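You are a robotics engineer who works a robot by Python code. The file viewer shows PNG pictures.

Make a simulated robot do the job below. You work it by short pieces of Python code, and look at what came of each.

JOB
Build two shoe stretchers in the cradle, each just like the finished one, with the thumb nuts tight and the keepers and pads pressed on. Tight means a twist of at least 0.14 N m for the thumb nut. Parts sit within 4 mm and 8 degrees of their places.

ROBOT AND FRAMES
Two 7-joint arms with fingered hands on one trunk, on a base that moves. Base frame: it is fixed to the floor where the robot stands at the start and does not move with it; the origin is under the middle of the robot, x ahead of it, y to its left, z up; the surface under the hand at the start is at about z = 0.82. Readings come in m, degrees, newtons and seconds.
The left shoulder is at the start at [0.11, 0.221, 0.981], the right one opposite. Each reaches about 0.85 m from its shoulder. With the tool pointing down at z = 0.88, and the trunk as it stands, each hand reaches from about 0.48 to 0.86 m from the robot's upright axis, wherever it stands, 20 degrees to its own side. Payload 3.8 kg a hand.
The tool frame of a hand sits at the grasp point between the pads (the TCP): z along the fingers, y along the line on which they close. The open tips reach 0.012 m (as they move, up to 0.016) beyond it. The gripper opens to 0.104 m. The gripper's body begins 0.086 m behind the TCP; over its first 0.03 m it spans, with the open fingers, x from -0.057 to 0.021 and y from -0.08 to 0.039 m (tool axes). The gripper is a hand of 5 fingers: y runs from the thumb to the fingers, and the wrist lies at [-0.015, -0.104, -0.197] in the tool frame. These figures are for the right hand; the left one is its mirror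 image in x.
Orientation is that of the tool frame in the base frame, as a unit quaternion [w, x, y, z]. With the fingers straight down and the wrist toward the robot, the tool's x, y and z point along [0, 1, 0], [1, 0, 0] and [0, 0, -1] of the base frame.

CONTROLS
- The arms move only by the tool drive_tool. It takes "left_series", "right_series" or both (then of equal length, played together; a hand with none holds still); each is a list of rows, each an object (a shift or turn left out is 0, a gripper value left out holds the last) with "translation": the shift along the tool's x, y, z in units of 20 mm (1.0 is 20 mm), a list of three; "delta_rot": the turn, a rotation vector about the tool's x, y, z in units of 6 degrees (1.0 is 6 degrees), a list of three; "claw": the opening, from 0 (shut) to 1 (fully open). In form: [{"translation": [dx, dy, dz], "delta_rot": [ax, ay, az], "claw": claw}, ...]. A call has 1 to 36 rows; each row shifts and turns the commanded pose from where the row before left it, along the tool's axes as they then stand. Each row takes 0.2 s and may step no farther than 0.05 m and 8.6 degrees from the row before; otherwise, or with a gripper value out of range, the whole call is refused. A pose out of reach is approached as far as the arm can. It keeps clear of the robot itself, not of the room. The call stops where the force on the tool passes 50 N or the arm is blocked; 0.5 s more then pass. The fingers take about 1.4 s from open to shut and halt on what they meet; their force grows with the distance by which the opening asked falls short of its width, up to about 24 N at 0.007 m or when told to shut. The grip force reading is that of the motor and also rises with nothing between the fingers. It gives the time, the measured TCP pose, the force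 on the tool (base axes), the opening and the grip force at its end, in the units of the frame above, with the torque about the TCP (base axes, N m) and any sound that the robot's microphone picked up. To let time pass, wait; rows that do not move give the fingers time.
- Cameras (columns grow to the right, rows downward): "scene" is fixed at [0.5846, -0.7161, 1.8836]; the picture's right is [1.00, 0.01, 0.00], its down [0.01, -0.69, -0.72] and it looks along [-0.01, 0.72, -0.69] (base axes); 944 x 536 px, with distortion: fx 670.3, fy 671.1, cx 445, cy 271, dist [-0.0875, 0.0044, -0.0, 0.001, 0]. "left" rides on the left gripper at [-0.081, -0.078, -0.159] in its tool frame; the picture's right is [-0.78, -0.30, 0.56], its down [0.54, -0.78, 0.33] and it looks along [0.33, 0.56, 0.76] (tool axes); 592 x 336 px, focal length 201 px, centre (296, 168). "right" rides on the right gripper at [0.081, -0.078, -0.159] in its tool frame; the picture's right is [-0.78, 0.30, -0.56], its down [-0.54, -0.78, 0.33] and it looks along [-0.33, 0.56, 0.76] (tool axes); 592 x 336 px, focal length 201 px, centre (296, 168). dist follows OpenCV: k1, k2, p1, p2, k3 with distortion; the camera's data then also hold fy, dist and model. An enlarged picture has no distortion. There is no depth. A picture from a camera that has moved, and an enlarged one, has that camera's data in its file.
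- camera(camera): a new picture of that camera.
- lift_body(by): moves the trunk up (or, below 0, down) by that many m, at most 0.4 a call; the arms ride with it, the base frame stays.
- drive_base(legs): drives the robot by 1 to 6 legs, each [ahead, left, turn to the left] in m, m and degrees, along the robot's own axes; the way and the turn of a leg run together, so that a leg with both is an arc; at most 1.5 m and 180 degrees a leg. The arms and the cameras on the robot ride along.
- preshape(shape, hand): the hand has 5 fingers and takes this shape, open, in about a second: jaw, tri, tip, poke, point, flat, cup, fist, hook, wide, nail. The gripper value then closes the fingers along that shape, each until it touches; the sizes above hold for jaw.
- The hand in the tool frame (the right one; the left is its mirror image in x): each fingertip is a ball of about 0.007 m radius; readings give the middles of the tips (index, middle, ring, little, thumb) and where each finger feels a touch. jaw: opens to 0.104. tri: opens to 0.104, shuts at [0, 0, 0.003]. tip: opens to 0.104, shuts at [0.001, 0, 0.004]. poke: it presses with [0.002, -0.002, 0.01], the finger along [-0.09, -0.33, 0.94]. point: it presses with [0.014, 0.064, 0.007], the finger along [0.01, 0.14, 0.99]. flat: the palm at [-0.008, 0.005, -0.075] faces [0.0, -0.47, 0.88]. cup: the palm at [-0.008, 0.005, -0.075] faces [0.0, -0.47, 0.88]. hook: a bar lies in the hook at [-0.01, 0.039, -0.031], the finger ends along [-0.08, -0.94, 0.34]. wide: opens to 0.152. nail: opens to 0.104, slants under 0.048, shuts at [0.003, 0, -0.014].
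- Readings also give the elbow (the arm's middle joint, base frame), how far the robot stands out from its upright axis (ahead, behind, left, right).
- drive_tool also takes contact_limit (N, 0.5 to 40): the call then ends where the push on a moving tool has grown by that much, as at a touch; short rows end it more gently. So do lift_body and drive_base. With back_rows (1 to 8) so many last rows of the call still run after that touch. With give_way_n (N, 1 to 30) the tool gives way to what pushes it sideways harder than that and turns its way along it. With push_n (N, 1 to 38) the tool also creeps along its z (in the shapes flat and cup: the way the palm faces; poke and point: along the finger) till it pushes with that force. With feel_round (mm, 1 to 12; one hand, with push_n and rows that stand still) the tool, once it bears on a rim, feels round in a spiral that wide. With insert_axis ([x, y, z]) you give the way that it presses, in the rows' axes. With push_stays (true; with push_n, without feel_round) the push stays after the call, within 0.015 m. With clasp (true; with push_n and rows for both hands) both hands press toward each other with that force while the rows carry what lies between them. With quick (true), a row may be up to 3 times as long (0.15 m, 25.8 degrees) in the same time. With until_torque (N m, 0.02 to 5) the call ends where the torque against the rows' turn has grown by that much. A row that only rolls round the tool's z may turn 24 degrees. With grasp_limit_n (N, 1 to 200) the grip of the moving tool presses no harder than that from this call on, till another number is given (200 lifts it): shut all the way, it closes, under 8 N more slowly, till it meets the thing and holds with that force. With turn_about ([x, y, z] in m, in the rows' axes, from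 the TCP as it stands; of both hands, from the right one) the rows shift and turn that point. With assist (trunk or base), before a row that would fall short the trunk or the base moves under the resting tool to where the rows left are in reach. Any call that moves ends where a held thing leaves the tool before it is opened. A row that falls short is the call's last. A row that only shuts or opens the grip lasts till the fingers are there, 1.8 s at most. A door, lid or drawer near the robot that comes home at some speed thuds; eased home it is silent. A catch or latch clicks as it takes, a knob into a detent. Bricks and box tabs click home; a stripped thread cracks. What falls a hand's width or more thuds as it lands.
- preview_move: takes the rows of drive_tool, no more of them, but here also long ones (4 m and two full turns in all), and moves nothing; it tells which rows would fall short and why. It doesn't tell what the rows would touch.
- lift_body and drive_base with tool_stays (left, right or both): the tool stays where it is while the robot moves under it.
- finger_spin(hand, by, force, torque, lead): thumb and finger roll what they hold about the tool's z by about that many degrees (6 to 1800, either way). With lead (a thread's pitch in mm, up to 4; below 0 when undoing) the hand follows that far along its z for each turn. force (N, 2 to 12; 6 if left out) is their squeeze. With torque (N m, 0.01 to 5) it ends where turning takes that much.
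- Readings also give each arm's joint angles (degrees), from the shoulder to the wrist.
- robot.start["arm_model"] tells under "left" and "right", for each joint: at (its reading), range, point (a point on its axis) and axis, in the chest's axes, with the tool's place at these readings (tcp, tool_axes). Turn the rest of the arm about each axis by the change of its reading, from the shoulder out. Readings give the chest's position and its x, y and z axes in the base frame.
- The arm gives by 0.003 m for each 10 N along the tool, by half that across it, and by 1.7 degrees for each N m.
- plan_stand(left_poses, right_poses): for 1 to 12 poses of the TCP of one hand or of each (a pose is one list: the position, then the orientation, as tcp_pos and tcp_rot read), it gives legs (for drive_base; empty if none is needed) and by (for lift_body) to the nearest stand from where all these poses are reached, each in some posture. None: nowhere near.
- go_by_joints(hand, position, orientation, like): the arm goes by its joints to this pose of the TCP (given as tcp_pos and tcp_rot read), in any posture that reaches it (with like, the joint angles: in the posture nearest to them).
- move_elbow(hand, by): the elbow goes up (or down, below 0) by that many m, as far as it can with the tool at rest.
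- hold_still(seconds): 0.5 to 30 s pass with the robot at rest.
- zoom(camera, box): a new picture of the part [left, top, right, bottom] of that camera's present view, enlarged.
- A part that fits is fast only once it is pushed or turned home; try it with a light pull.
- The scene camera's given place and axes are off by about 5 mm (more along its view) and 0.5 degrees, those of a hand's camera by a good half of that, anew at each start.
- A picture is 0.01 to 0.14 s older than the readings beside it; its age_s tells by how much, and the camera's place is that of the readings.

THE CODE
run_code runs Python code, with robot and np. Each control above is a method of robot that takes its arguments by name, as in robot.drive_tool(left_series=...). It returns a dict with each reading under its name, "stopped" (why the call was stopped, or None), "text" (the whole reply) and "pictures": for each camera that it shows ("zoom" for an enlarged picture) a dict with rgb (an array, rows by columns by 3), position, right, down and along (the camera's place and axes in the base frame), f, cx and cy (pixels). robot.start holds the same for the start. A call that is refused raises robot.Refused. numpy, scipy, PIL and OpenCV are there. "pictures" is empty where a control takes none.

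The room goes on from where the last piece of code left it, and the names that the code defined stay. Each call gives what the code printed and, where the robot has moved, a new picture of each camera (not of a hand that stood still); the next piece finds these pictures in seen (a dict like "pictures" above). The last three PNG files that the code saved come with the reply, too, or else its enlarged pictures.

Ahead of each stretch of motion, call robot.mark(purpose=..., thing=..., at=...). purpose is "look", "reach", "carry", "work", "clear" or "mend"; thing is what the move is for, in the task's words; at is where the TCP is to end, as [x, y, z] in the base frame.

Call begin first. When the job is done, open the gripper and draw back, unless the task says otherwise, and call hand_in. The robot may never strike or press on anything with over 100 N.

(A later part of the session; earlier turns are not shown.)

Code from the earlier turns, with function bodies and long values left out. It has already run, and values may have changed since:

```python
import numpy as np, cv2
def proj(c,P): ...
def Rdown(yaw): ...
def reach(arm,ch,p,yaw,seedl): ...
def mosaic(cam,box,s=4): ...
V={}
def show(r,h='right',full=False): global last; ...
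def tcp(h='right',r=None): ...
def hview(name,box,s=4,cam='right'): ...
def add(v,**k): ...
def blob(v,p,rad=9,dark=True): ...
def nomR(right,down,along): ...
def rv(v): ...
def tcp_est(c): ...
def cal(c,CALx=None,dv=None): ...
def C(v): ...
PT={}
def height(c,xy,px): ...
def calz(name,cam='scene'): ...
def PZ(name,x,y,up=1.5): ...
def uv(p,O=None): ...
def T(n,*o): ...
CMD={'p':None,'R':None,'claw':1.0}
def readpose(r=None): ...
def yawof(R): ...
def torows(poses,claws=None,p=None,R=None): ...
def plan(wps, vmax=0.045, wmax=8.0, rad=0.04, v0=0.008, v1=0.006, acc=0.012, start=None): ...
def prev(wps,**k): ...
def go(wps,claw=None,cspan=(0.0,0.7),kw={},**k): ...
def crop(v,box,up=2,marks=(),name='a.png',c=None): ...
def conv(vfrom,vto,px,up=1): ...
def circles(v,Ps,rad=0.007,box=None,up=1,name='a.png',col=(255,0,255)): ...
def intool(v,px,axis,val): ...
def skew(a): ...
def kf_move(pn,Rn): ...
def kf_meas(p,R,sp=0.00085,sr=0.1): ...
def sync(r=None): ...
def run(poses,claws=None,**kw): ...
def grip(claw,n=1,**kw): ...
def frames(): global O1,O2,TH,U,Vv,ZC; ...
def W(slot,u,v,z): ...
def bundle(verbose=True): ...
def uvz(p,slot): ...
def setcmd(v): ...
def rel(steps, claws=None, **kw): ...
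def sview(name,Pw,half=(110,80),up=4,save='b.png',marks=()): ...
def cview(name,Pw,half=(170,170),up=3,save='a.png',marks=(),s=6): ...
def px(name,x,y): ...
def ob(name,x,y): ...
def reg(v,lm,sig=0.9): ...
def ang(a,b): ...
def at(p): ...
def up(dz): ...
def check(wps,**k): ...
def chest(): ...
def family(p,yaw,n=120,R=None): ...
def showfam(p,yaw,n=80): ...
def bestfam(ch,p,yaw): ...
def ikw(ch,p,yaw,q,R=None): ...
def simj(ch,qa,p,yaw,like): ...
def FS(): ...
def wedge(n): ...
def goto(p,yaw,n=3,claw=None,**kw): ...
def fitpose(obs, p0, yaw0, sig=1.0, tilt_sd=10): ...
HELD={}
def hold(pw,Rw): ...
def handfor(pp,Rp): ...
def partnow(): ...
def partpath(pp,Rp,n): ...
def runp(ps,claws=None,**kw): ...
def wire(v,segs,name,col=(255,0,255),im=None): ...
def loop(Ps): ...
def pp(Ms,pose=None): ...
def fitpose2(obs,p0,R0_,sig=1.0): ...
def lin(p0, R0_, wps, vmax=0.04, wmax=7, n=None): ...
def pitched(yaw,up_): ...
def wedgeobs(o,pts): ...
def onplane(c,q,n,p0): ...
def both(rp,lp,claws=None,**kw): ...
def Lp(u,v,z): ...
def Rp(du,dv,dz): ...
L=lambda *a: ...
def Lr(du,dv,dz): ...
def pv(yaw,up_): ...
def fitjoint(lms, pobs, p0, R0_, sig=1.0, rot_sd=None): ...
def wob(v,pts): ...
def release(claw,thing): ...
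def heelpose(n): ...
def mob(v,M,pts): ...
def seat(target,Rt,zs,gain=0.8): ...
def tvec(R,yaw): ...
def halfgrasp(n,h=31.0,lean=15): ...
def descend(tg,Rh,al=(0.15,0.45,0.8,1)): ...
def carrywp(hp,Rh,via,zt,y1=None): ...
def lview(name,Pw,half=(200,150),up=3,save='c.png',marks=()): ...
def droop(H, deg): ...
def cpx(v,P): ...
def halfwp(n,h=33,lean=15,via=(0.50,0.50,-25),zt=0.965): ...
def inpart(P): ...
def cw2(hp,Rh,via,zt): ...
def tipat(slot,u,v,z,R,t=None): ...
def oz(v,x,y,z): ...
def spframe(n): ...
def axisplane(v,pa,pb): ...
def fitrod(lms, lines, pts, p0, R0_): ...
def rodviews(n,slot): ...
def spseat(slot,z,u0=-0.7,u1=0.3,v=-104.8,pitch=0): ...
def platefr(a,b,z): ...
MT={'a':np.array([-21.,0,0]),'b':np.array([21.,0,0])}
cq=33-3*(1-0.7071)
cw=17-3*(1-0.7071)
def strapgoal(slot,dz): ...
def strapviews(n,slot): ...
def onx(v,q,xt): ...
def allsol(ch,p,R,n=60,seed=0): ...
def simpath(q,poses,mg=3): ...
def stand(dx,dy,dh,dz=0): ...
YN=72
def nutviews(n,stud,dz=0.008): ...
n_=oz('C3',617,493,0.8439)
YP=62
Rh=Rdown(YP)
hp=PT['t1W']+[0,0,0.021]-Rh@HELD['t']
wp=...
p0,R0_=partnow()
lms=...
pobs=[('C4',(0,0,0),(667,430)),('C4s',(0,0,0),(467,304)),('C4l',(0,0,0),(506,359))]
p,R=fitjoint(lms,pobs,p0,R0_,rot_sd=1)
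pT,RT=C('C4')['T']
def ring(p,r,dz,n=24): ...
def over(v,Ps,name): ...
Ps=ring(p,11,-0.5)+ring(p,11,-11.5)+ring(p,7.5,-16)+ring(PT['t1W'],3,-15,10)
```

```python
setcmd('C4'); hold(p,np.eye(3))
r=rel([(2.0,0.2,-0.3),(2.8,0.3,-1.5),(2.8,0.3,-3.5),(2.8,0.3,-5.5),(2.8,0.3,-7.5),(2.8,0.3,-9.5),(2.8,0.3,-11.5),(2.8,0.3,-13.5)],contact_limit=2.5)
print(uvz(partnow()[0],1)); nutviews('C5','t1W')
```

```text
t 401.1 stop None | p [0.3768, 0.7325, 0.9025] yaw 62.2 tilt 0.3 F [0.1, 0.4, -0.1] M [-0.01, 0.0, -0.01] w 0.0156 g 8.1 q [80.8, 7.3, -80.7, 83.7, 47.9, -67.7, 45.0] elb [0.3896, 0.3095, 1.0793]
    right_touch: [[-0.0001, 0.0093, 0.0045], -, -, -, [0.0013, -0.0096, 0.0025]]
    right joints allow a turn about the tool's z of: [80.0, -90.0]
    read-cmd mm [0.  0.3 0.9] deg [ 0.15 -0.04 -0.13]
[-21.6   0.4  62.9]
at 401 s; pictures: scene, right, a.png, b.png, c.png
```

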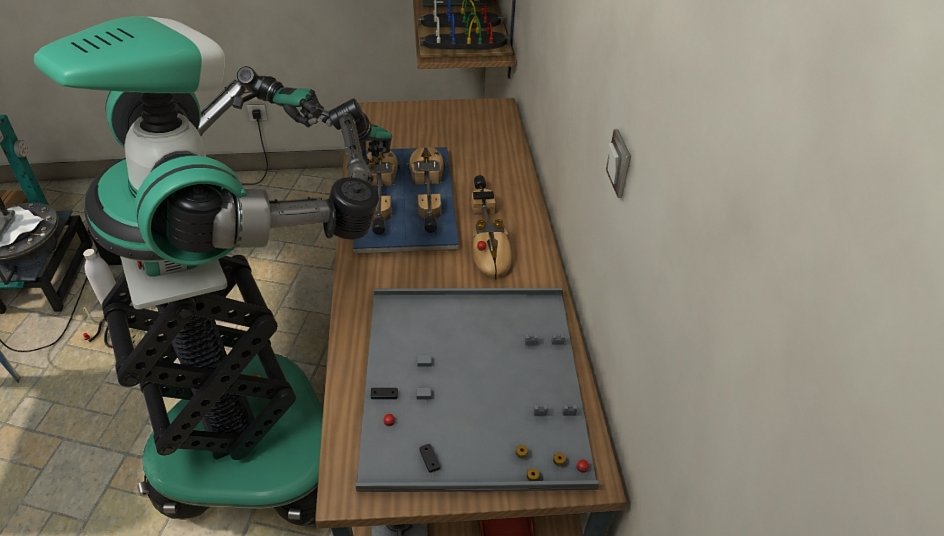

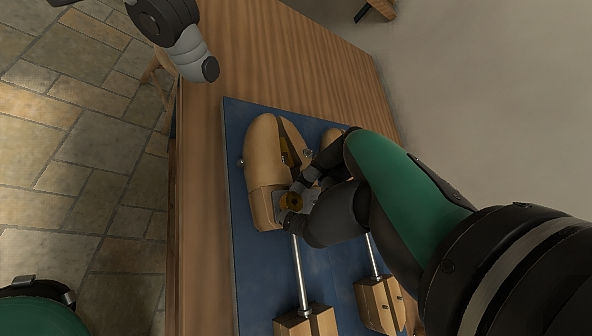

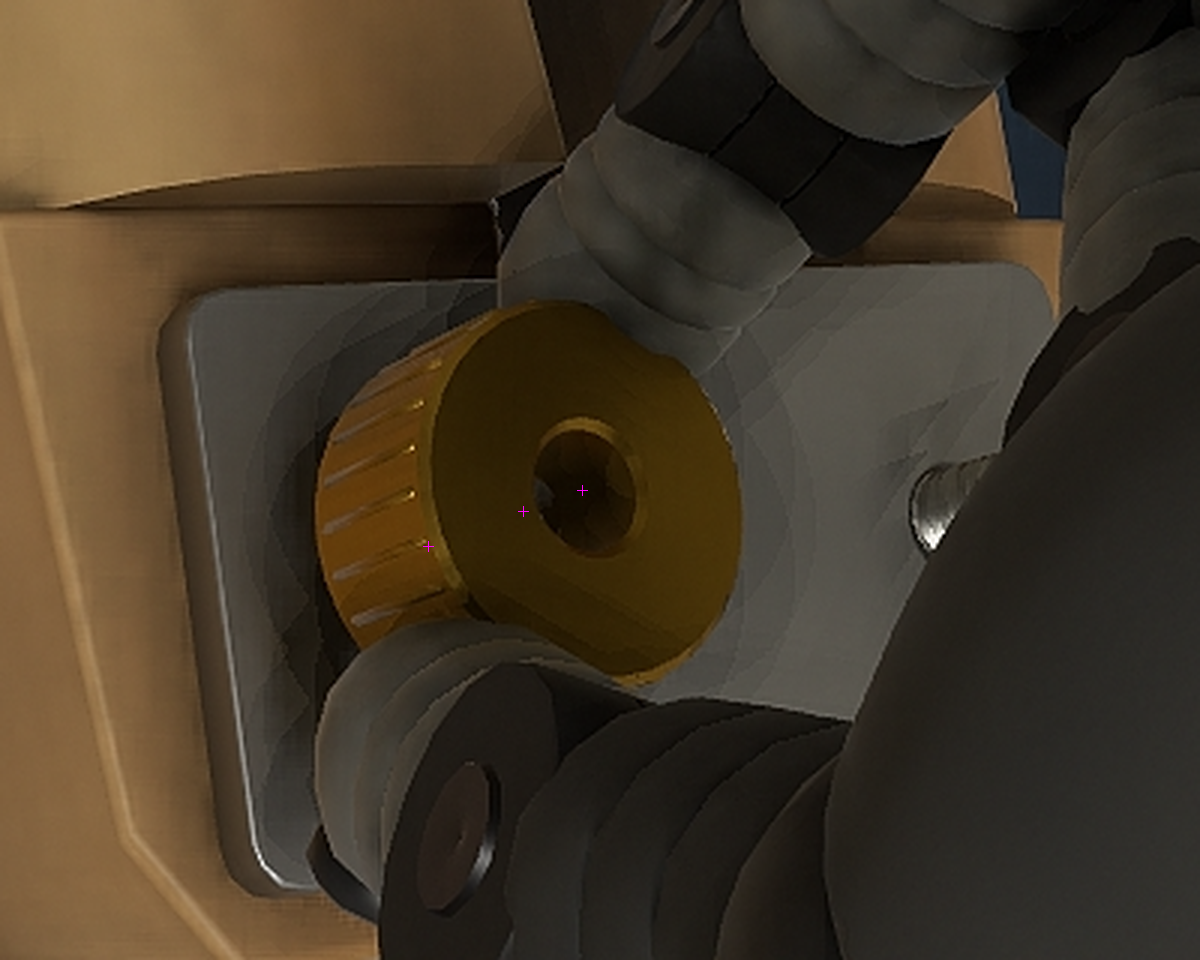

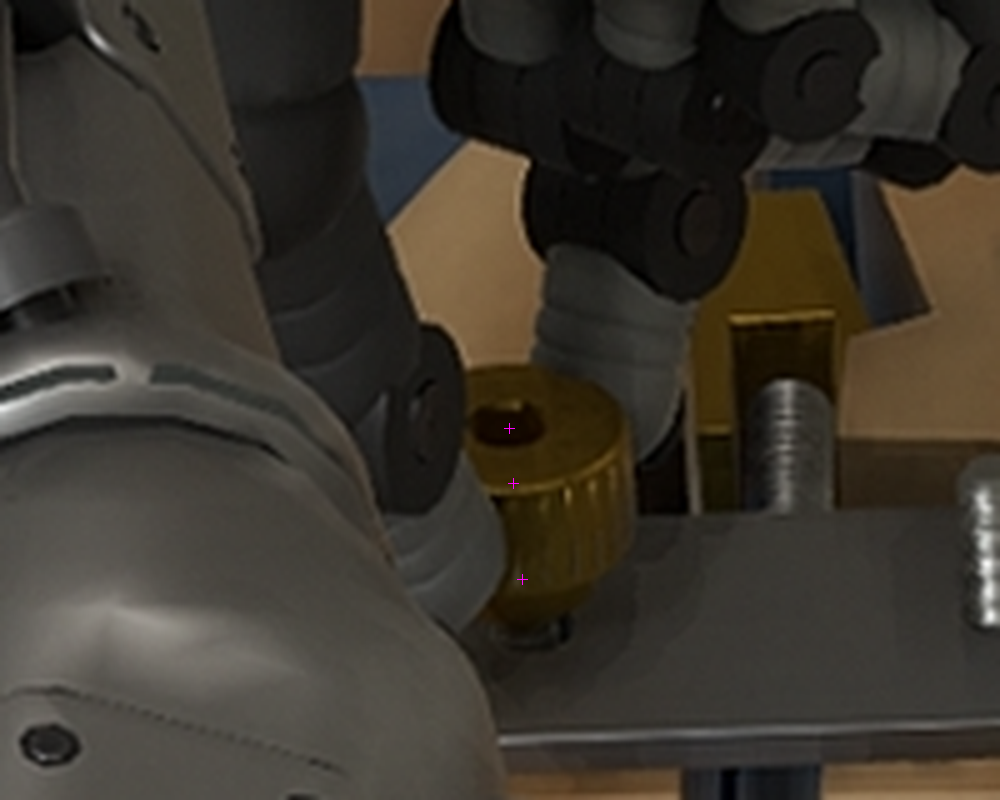

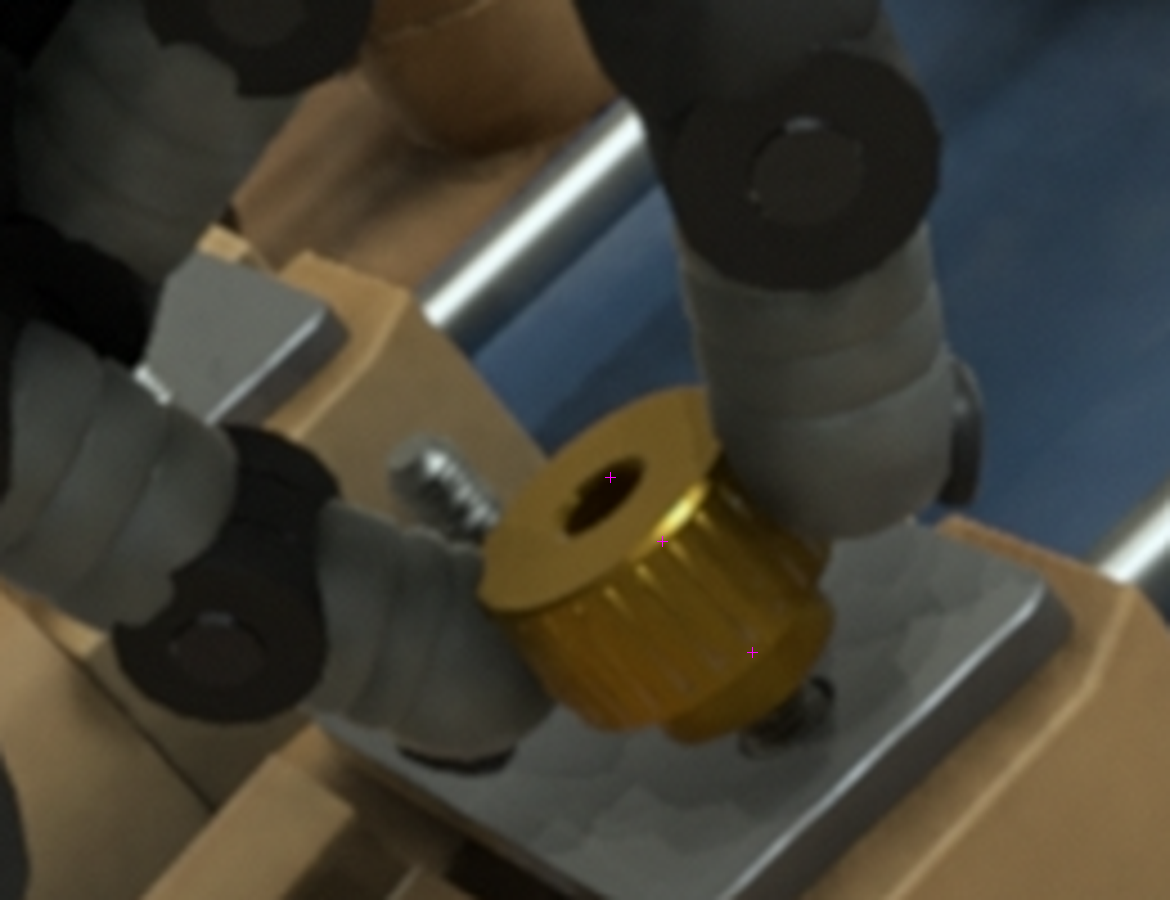

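```python
r=rel([(0,0,-0.8),(0,0,-1.6),(0,0,-2.4),(0,0,-3.2),(0,0,-4.0),(0,0,-4.8)],contact_limit=2)
print(uvz(partnow()[0],1)); nutviews('C6','t1W')
```

```text
t 402.6 stop stopped in row 5 (right hand): the force on the tool changed by as much as was asked; the commanded pose now lies on the row's line, as far along as the tool got | p [0.3784, 0.7334, 0.9009] yaw 62.2 tilt 0.3 F [-0.4, 0.3, -1.0] M [-0.01, 0.01, 0.0] w 0.0157 g 8.1 q [80.7, 7.4, -80.7, 83.7, 47.7, -67.6, 45.0] elb [0.3896, 0.3095, 1.0793]
    right_touch: [[0.0002, 0.0096, 0.0043], -, -, -, [0.0008, -0.0102, 0.0026]]
    right joints allow a turn about the tool's z of: [80.0, -90.0]
    stopped in row 5 (right hand): the force on the tool changed by as much as was asked; the commanded pose now lies on the row's line, as far along as the tool got
[-19.9   1.4  62. ]
at 403 s; pictures: scene, a.png, b.png, c.png
```

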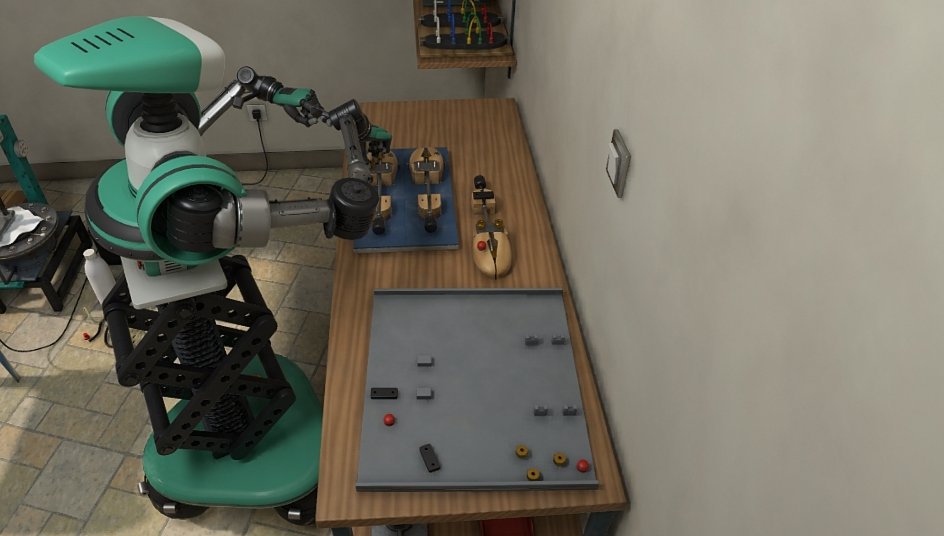

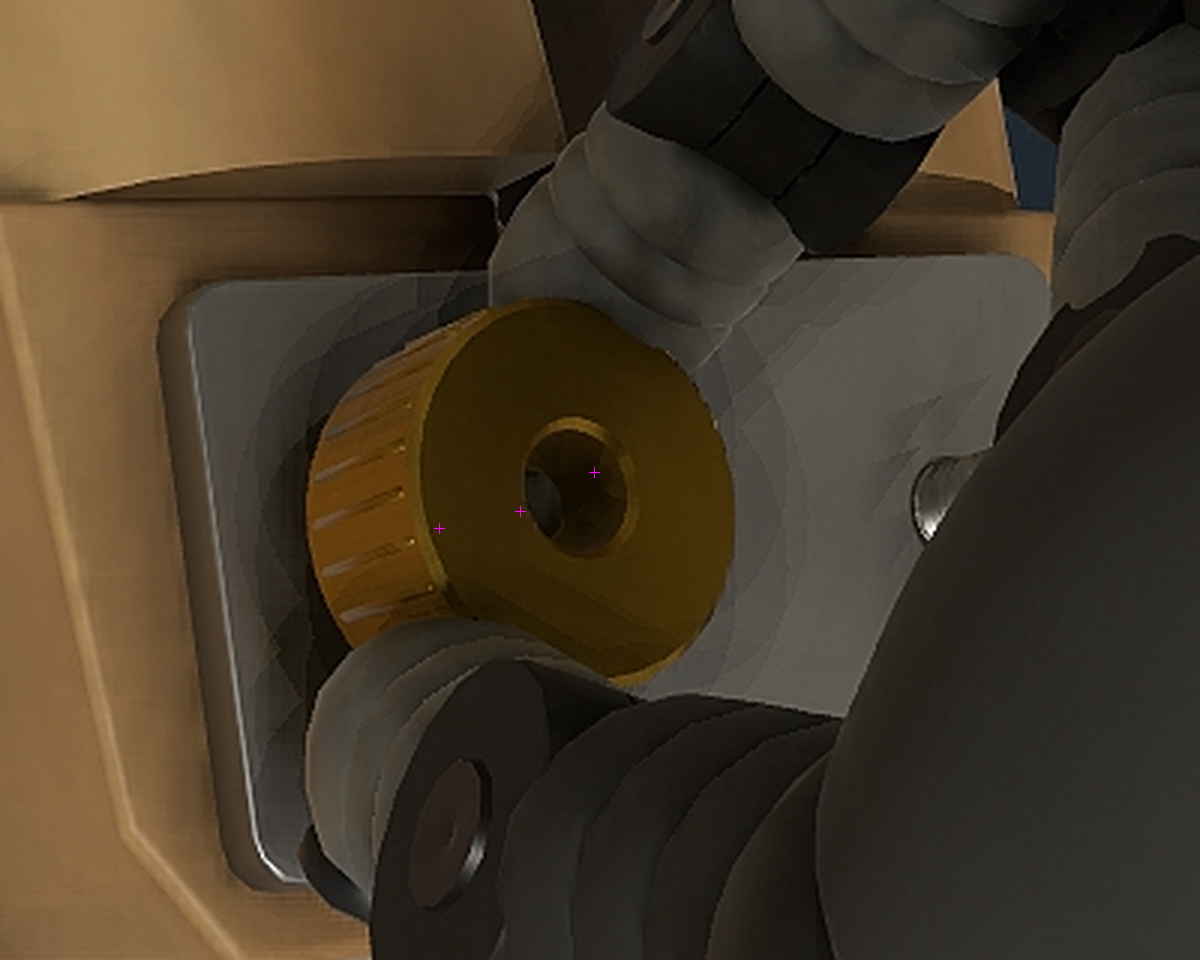

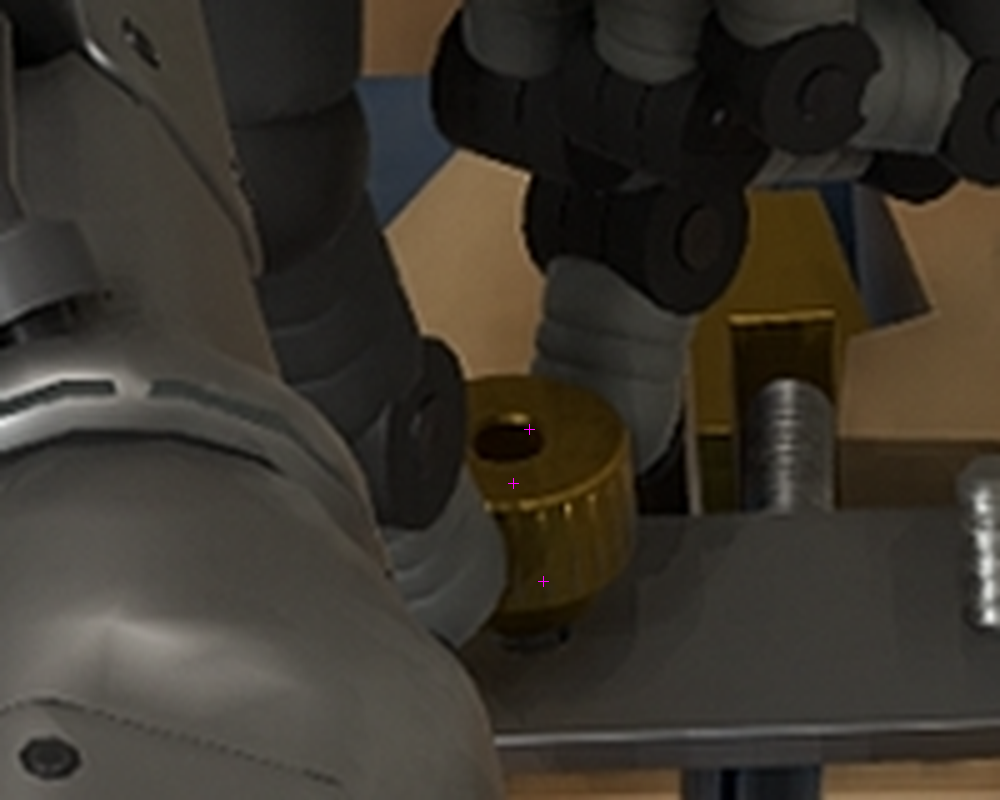

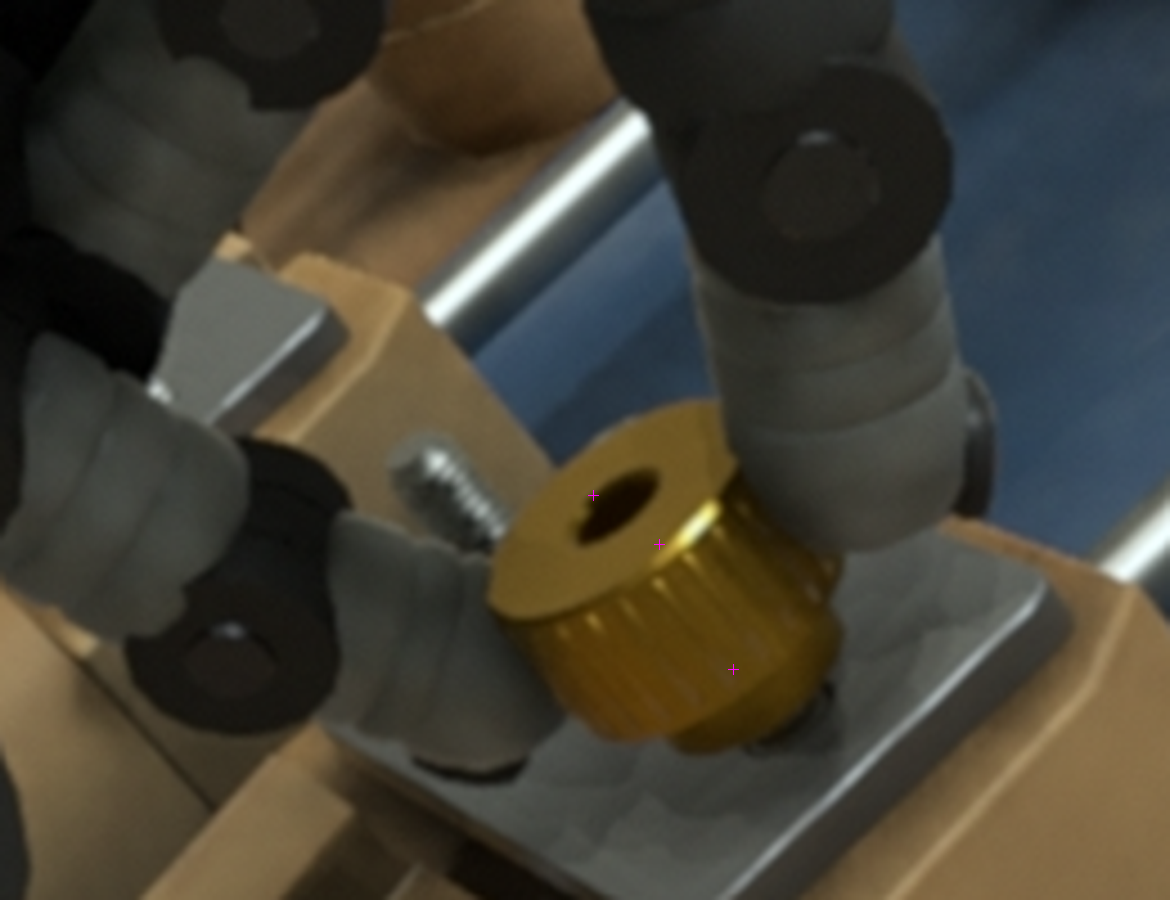

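```python
robot.mark(purpose='work',thing='first thumb nut',at=at(CMD['p']-[0,0,0.004]))
r=robot.finger_spin(hand='right',by=720,force=6,torque=0.2,lead=1.0); show(r,full=True); sync(r); print(r['right_fingertips'])
nutviews('C7','t1W')
```

```text
t 436.7 stop None | p [0.3772, 0.7328, 0.8983] yaw 62.2 tilt 0.3 F [-0.4, 0.6, 0.4] M [0.0, 0.01, -0.01] w 0.0224 g 0.0 q [80.5, 7.3, -80.8, 83.5, 47.5, -67.3, 44.9] elb [0.3924, 0.3079, 1.0764]
    clock: 436.7
    left_tcp_pos: [0.232, 0.7974, 0.9584]
    left_tcp_rot: [0.247, 0.787, 0.539, 0.169]
    left_force: [0.3, -0.3, 0.0]
    left_moment: [0.01, 0.01, -0.05]
    left_gripper_width: 0.0
    left_grasp_force: 0.2
    left_shape: point
    left_fingertips: [[-0.0141, 0.0632, -0.0001], [0.0098, -0.007, -0.0591], [0.0246, -0.0096, -0.0616], [0.037, -0.0103, -0.0672], [-0.0184, 0.0296, -0.0272]]
    left_joint angles: [-5.5, 32.3, 30.1, 121.5, 95.9, -71.5, -49.3]
    left_elbow: [-0.1821, 0.6981, 0.9213]
    right_tcp_pos: [0.3772, 0.7328, 0.8983]
    right_tcp_rot: [-0.001, 0.24, 0.971, -0.002]
    right_force: [-0.4, 0.6, 0.4]
    right_moment: [0.0, 0.01, -0.01]
    right_gripper_width: 0.0224
    right_grasp_force: 0.0
    right_shape: tip
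    right_fingertips: [[0.0061, 0.0177, 0.0043], [-0.0079, -0.0032, -0.0522], [-0.0249, -0.0058, -0.059], [-0.0366, -0.007, -0.0654], [-0.0058, -0.0178, 0.0027]]
    right_joint angles: [80.5, 7.3, -80.8, 83.5, 47.5, -67.3, 44.9]
    right_elbow: [0.3924, 0.3079, 1.0764]
    trunk travel left (down, up): [-0.236, 0.22]
    robot x, y, heading: [-0.0098, 0.3507, 29.4]
    stands out: [0.578, 0.391, 0.497, 0.337]
    chest position: [-0.0023, 0.3525, 1.1643]
    chest axes: [[0.8669, 0.4817, -0.128], [-0.4857, 0.8741, -0.0001], [0.1118, 0.0623, 0.9918]]
    fingers rolled: 723.0
    strokes: 17
[[0.0061, 0.0177, 0.0043], [-0.0079, -0.0032, -0.0522], [-0.0249, -0.0058, -0.059], [-0.0366, -0.007, -0.0654], [-0.0058, -0.0178, 0.0027]]
at 437 s; pictures: scene, right, a.png, b.png, c.png
```

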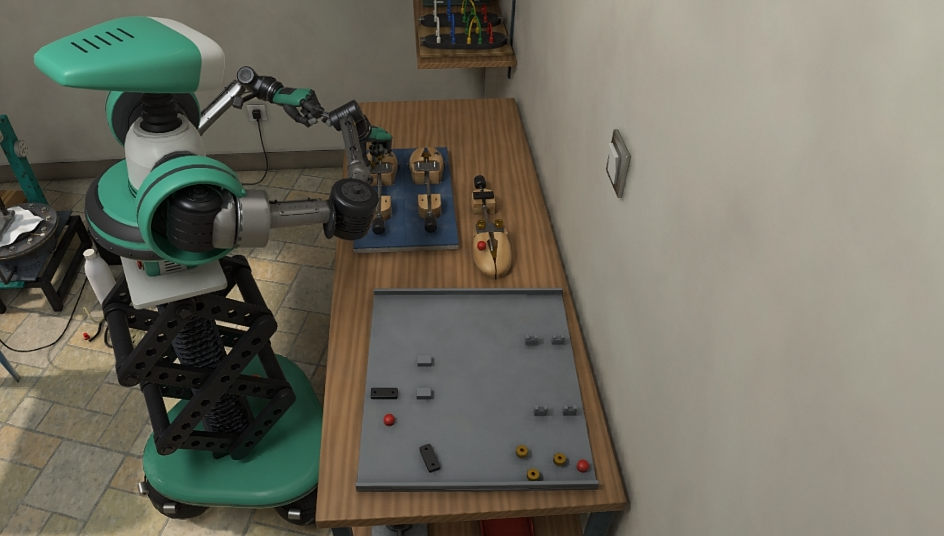

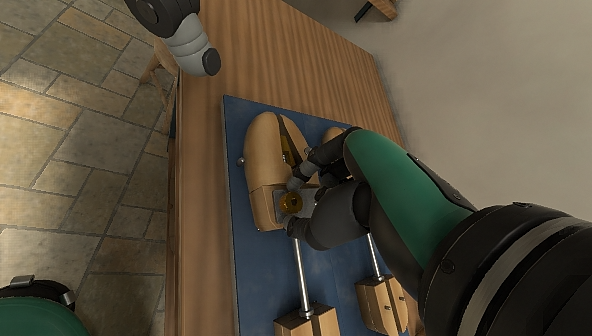

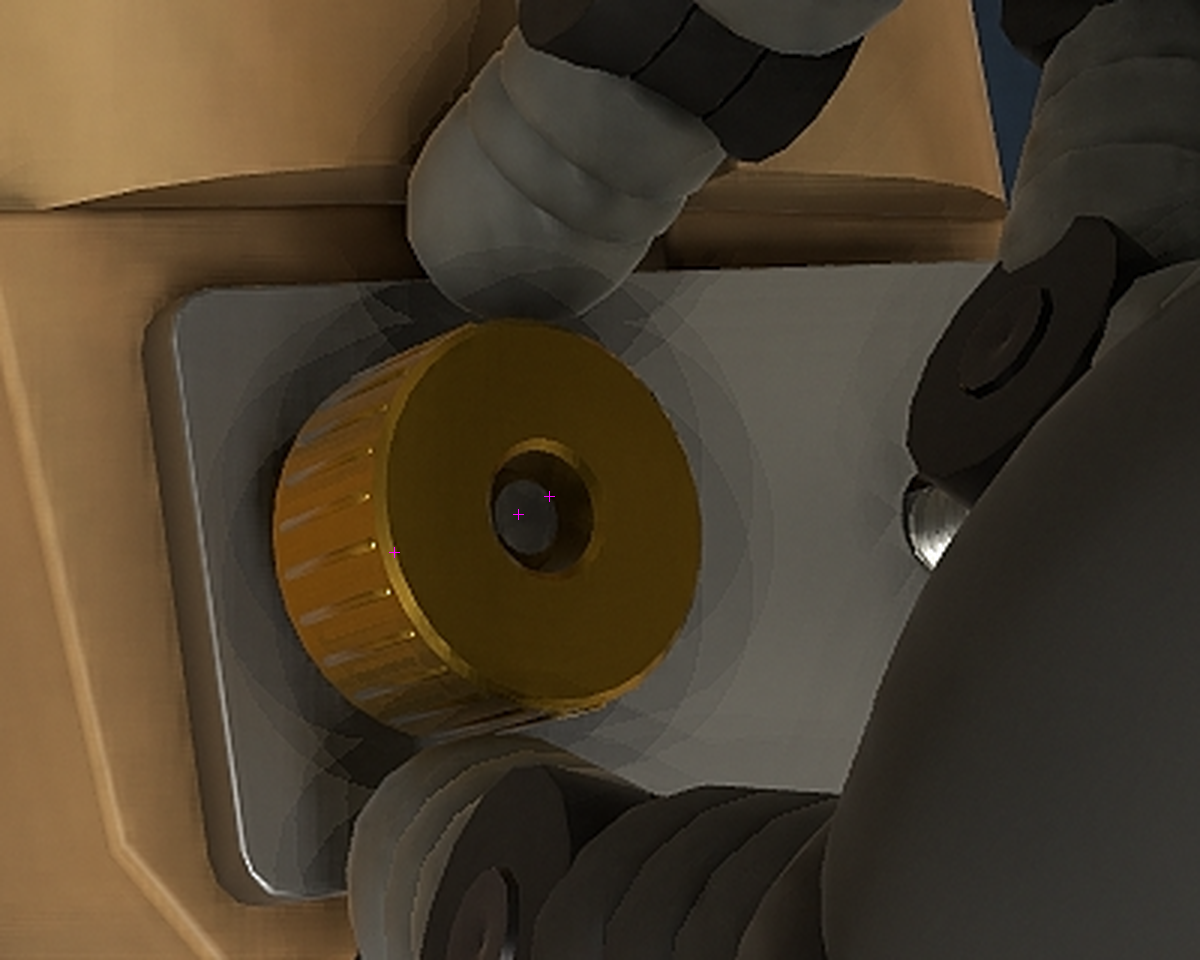

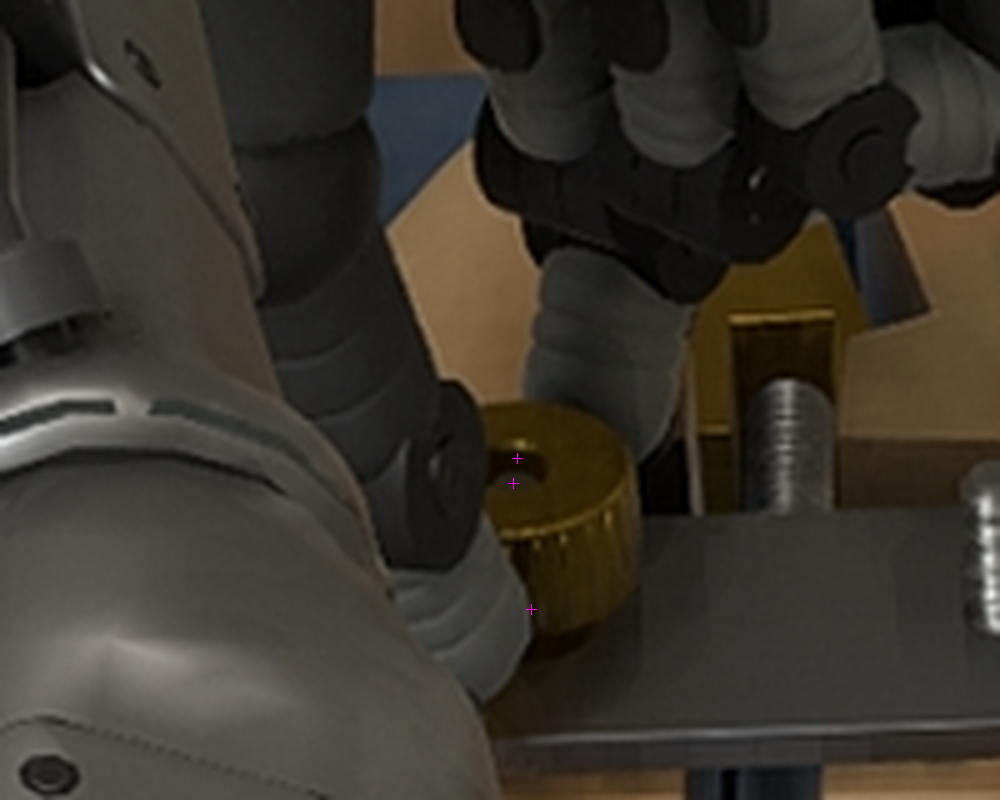

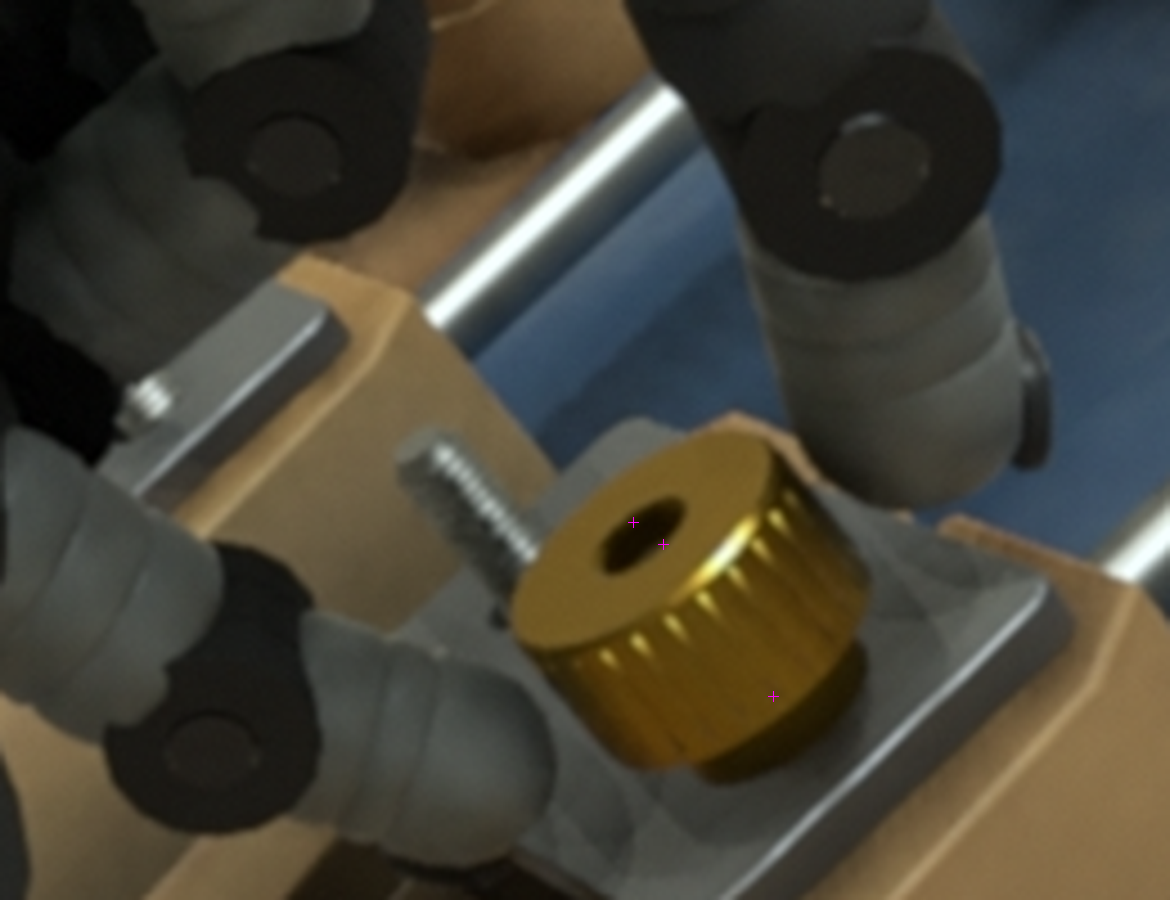

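```python
def spin(**kw):
    r=robot.finger_spin(hand='right',**kw); show(r); sync(r); print('   tips',r['right_fingertips'][0],r['right_fingertips'][4]); return r
r=spin(by=720,force=6,torque=0.2,lead=1.25)
nutviews('C8','t1W')
```

```text
t 510.4 stop None | p [0.3751, 0.7224, 0.8901] yaw 3.2 tilt 1.6 F [-0.4, -0.3, -0.3] M [-0.01, 0.03, -0.02] w 0.0976 g 0.2 q [69.1, -12.6, -70.5, 69.7, 14.8, -105.0, 89.9] elb [0.3176, 0.3776, 1.0339]
    left_mean force: [0.13, 0.09, -0.09]
    right_mean force: [0.34, -1.14, 2.01]
    fingers rolled: 668.0
    strokes: 13
   tips [0.0005, 0.057, 0.0027] [0.0, -0.0569, 0.0023]
at 510 s; pictures: scene, right, a.png, b.png, c.png
```

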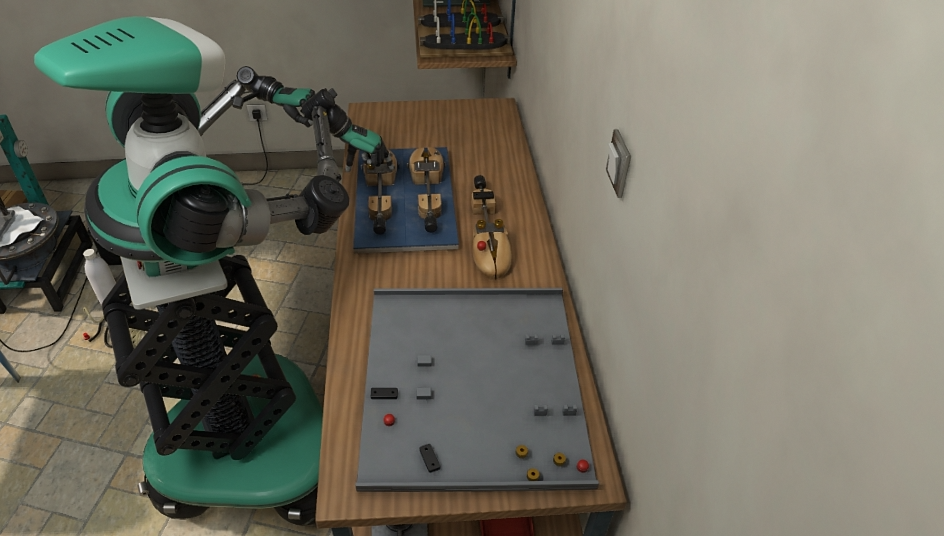

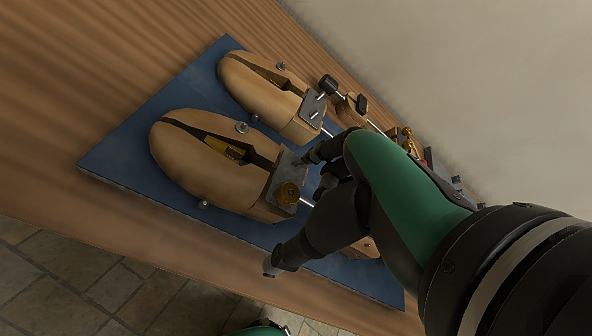

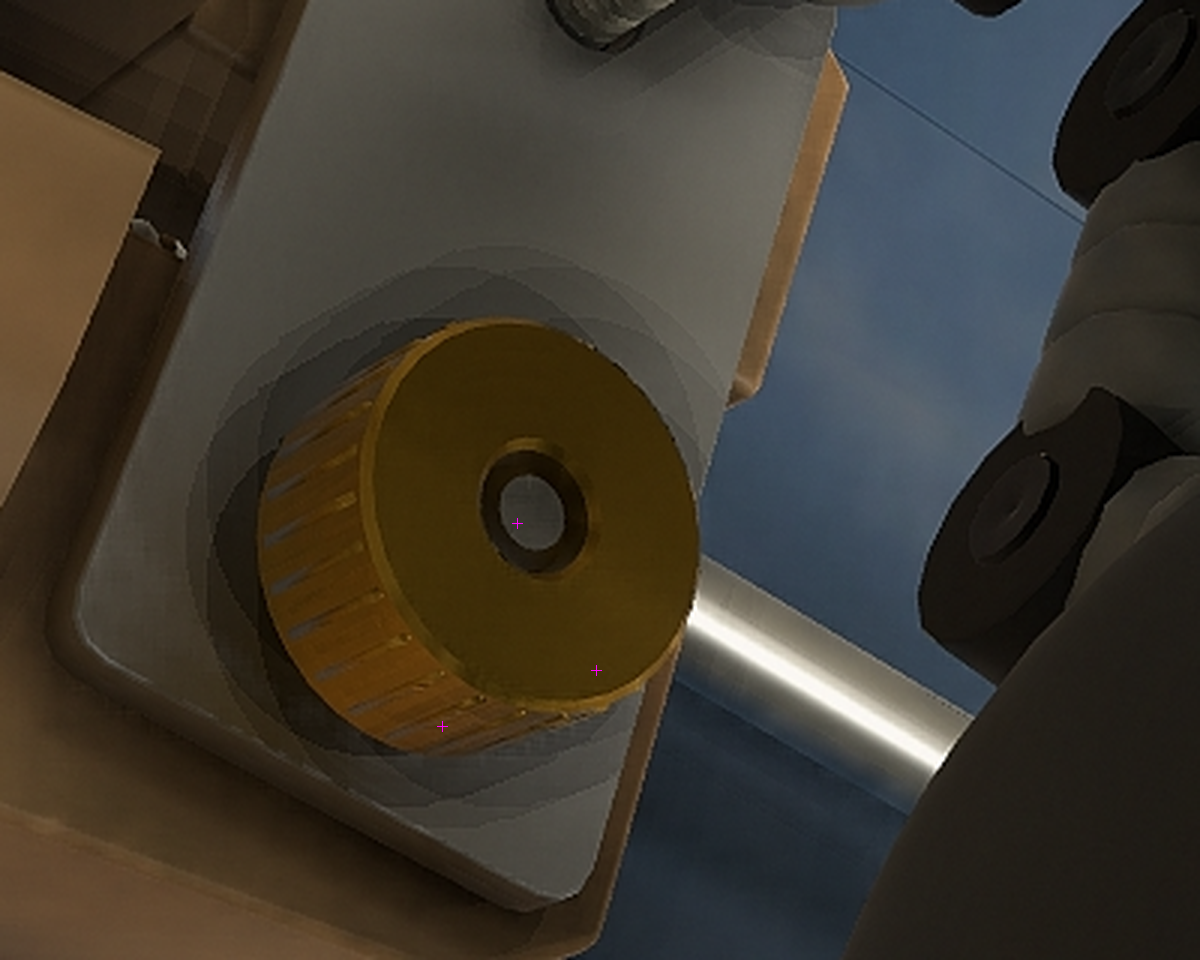

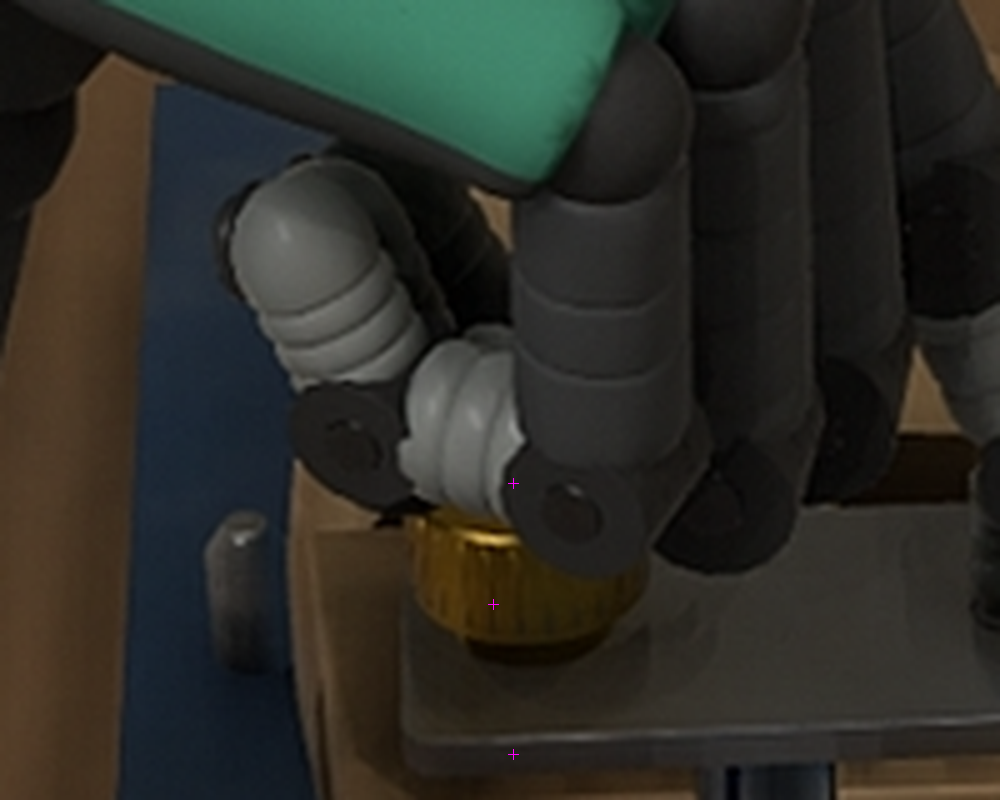

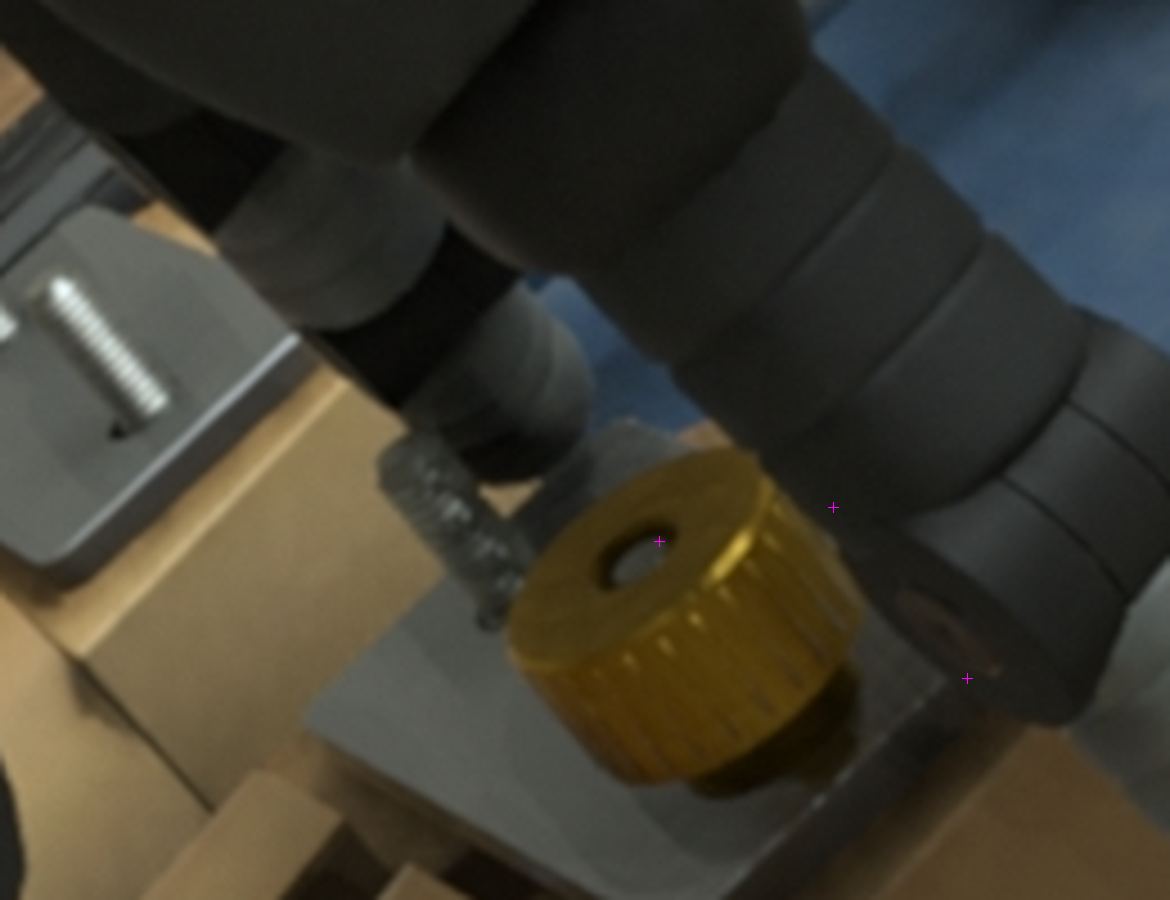

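```python
print(r['text']); print({k:v for k,v in r.items() if k not in('text','pictures') and not k.startswith(('left','right'))})
cview('C9',W(1,0,30,0.88),(420,330),1.5,'a.png',marks=[PT['t1W'],PT['t1E'],PT['s1NW'],PT['s1SW'],PT['s1NE'],PT['s1SE']])
sview('C9s',W(1,40,-30,0.87),(400,230),1.6,'b.png')
```

```text
clock: 510.4
left_tcp_pos: [0.2319, 0.7974, 0.9585]
left_tcp_rot: [0.247, 0.787, 0.539, 0.169]
left_force: [-0.7, 0.9, -0.3]
left_mean force: [0.13, 0.09, -0.09]
left_moment: [0.03, 0.02, -0.02]
left_gripper_width: 0.0
left_grasp_force: 0.0
left_shape: point
left_fingertips: [[-0.0141, 0.0632, -0.0001], [0.0098, -0.007, -0.0591], [0.0246, -0.0096, -0.0616], [0.037, -0.0103, -0.0672], [-0.0184, 0.0296, -0.0272]]
left_joint angles: [-5.5, 32.3, 30.1, 121.6, 95.9, -71.6, -49.2]
left_elbow: [-0.1821, 0.6981, 0.9213]
right_tcp_pos: [0.3751, 0.7224, 0.8901]
right_tcp_rot: [0.008, 0.687, 0.726, 0.011]
right_force: [-0.4, -0.3, -0.3]
right_mean force: [0.34, -1.14, 2.01]
right_moment: [-0.01, 0.03, -0.02]
right_gripper_width: 0.0976
right_grasp_force: 0.2
right_shape: tip
right_fingertips: [[0.0005, 0.057, 0.0027], [-0.0079, -0.0034, -0.0486], [-0.0252, -0.0071, -0.0545], [-0.0355, -0.0082, -0.0608], [0.0, -0.0569, 0.0023]]
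right_joint angles: [69.1, -12.6, -70.5, 69.7, 14.8, -105.0, 89.9]
right_elbow: [0.3176, 0.3776, 1.0339]
trunk travel left (down, up): [-0.236, 0.221]
robot x, y, heading: [-0.0098, 0.3507, 29.4]
stands out: [0.58, 0.391, 0.497, 0.337]
chest position: [-0.0033, 0.3529, 1.164]
chest axes: [[0.8669, 0.4817, -0.1287], [-0.4857, 0.8741, -0.0002], [0.1124, 0.0626, 0.9917]]
fingers rolled: 668.0
strokes: 13
{'stopped': None, 'clock': 510.4, 'trunk travel left (down, up)': [-0.236, 0.221], 'robot x, y, heading': [-0.0098, 0.3507, 29.4], 'stands out': [0.58, 0.391, 0.497, 0.337], 'chest position': [-0.0033, 0.3529, 1.164], 'chest axes': [[0.8669, 0.4817, -0.1287], [-0.4857, 0.8741, -0.0002], [0.1124, 0.0626, 0.9917]], 'fingers rolled': 668.0, 'strokes': 13}
at 510 s; pictures: a.png, b.png
```

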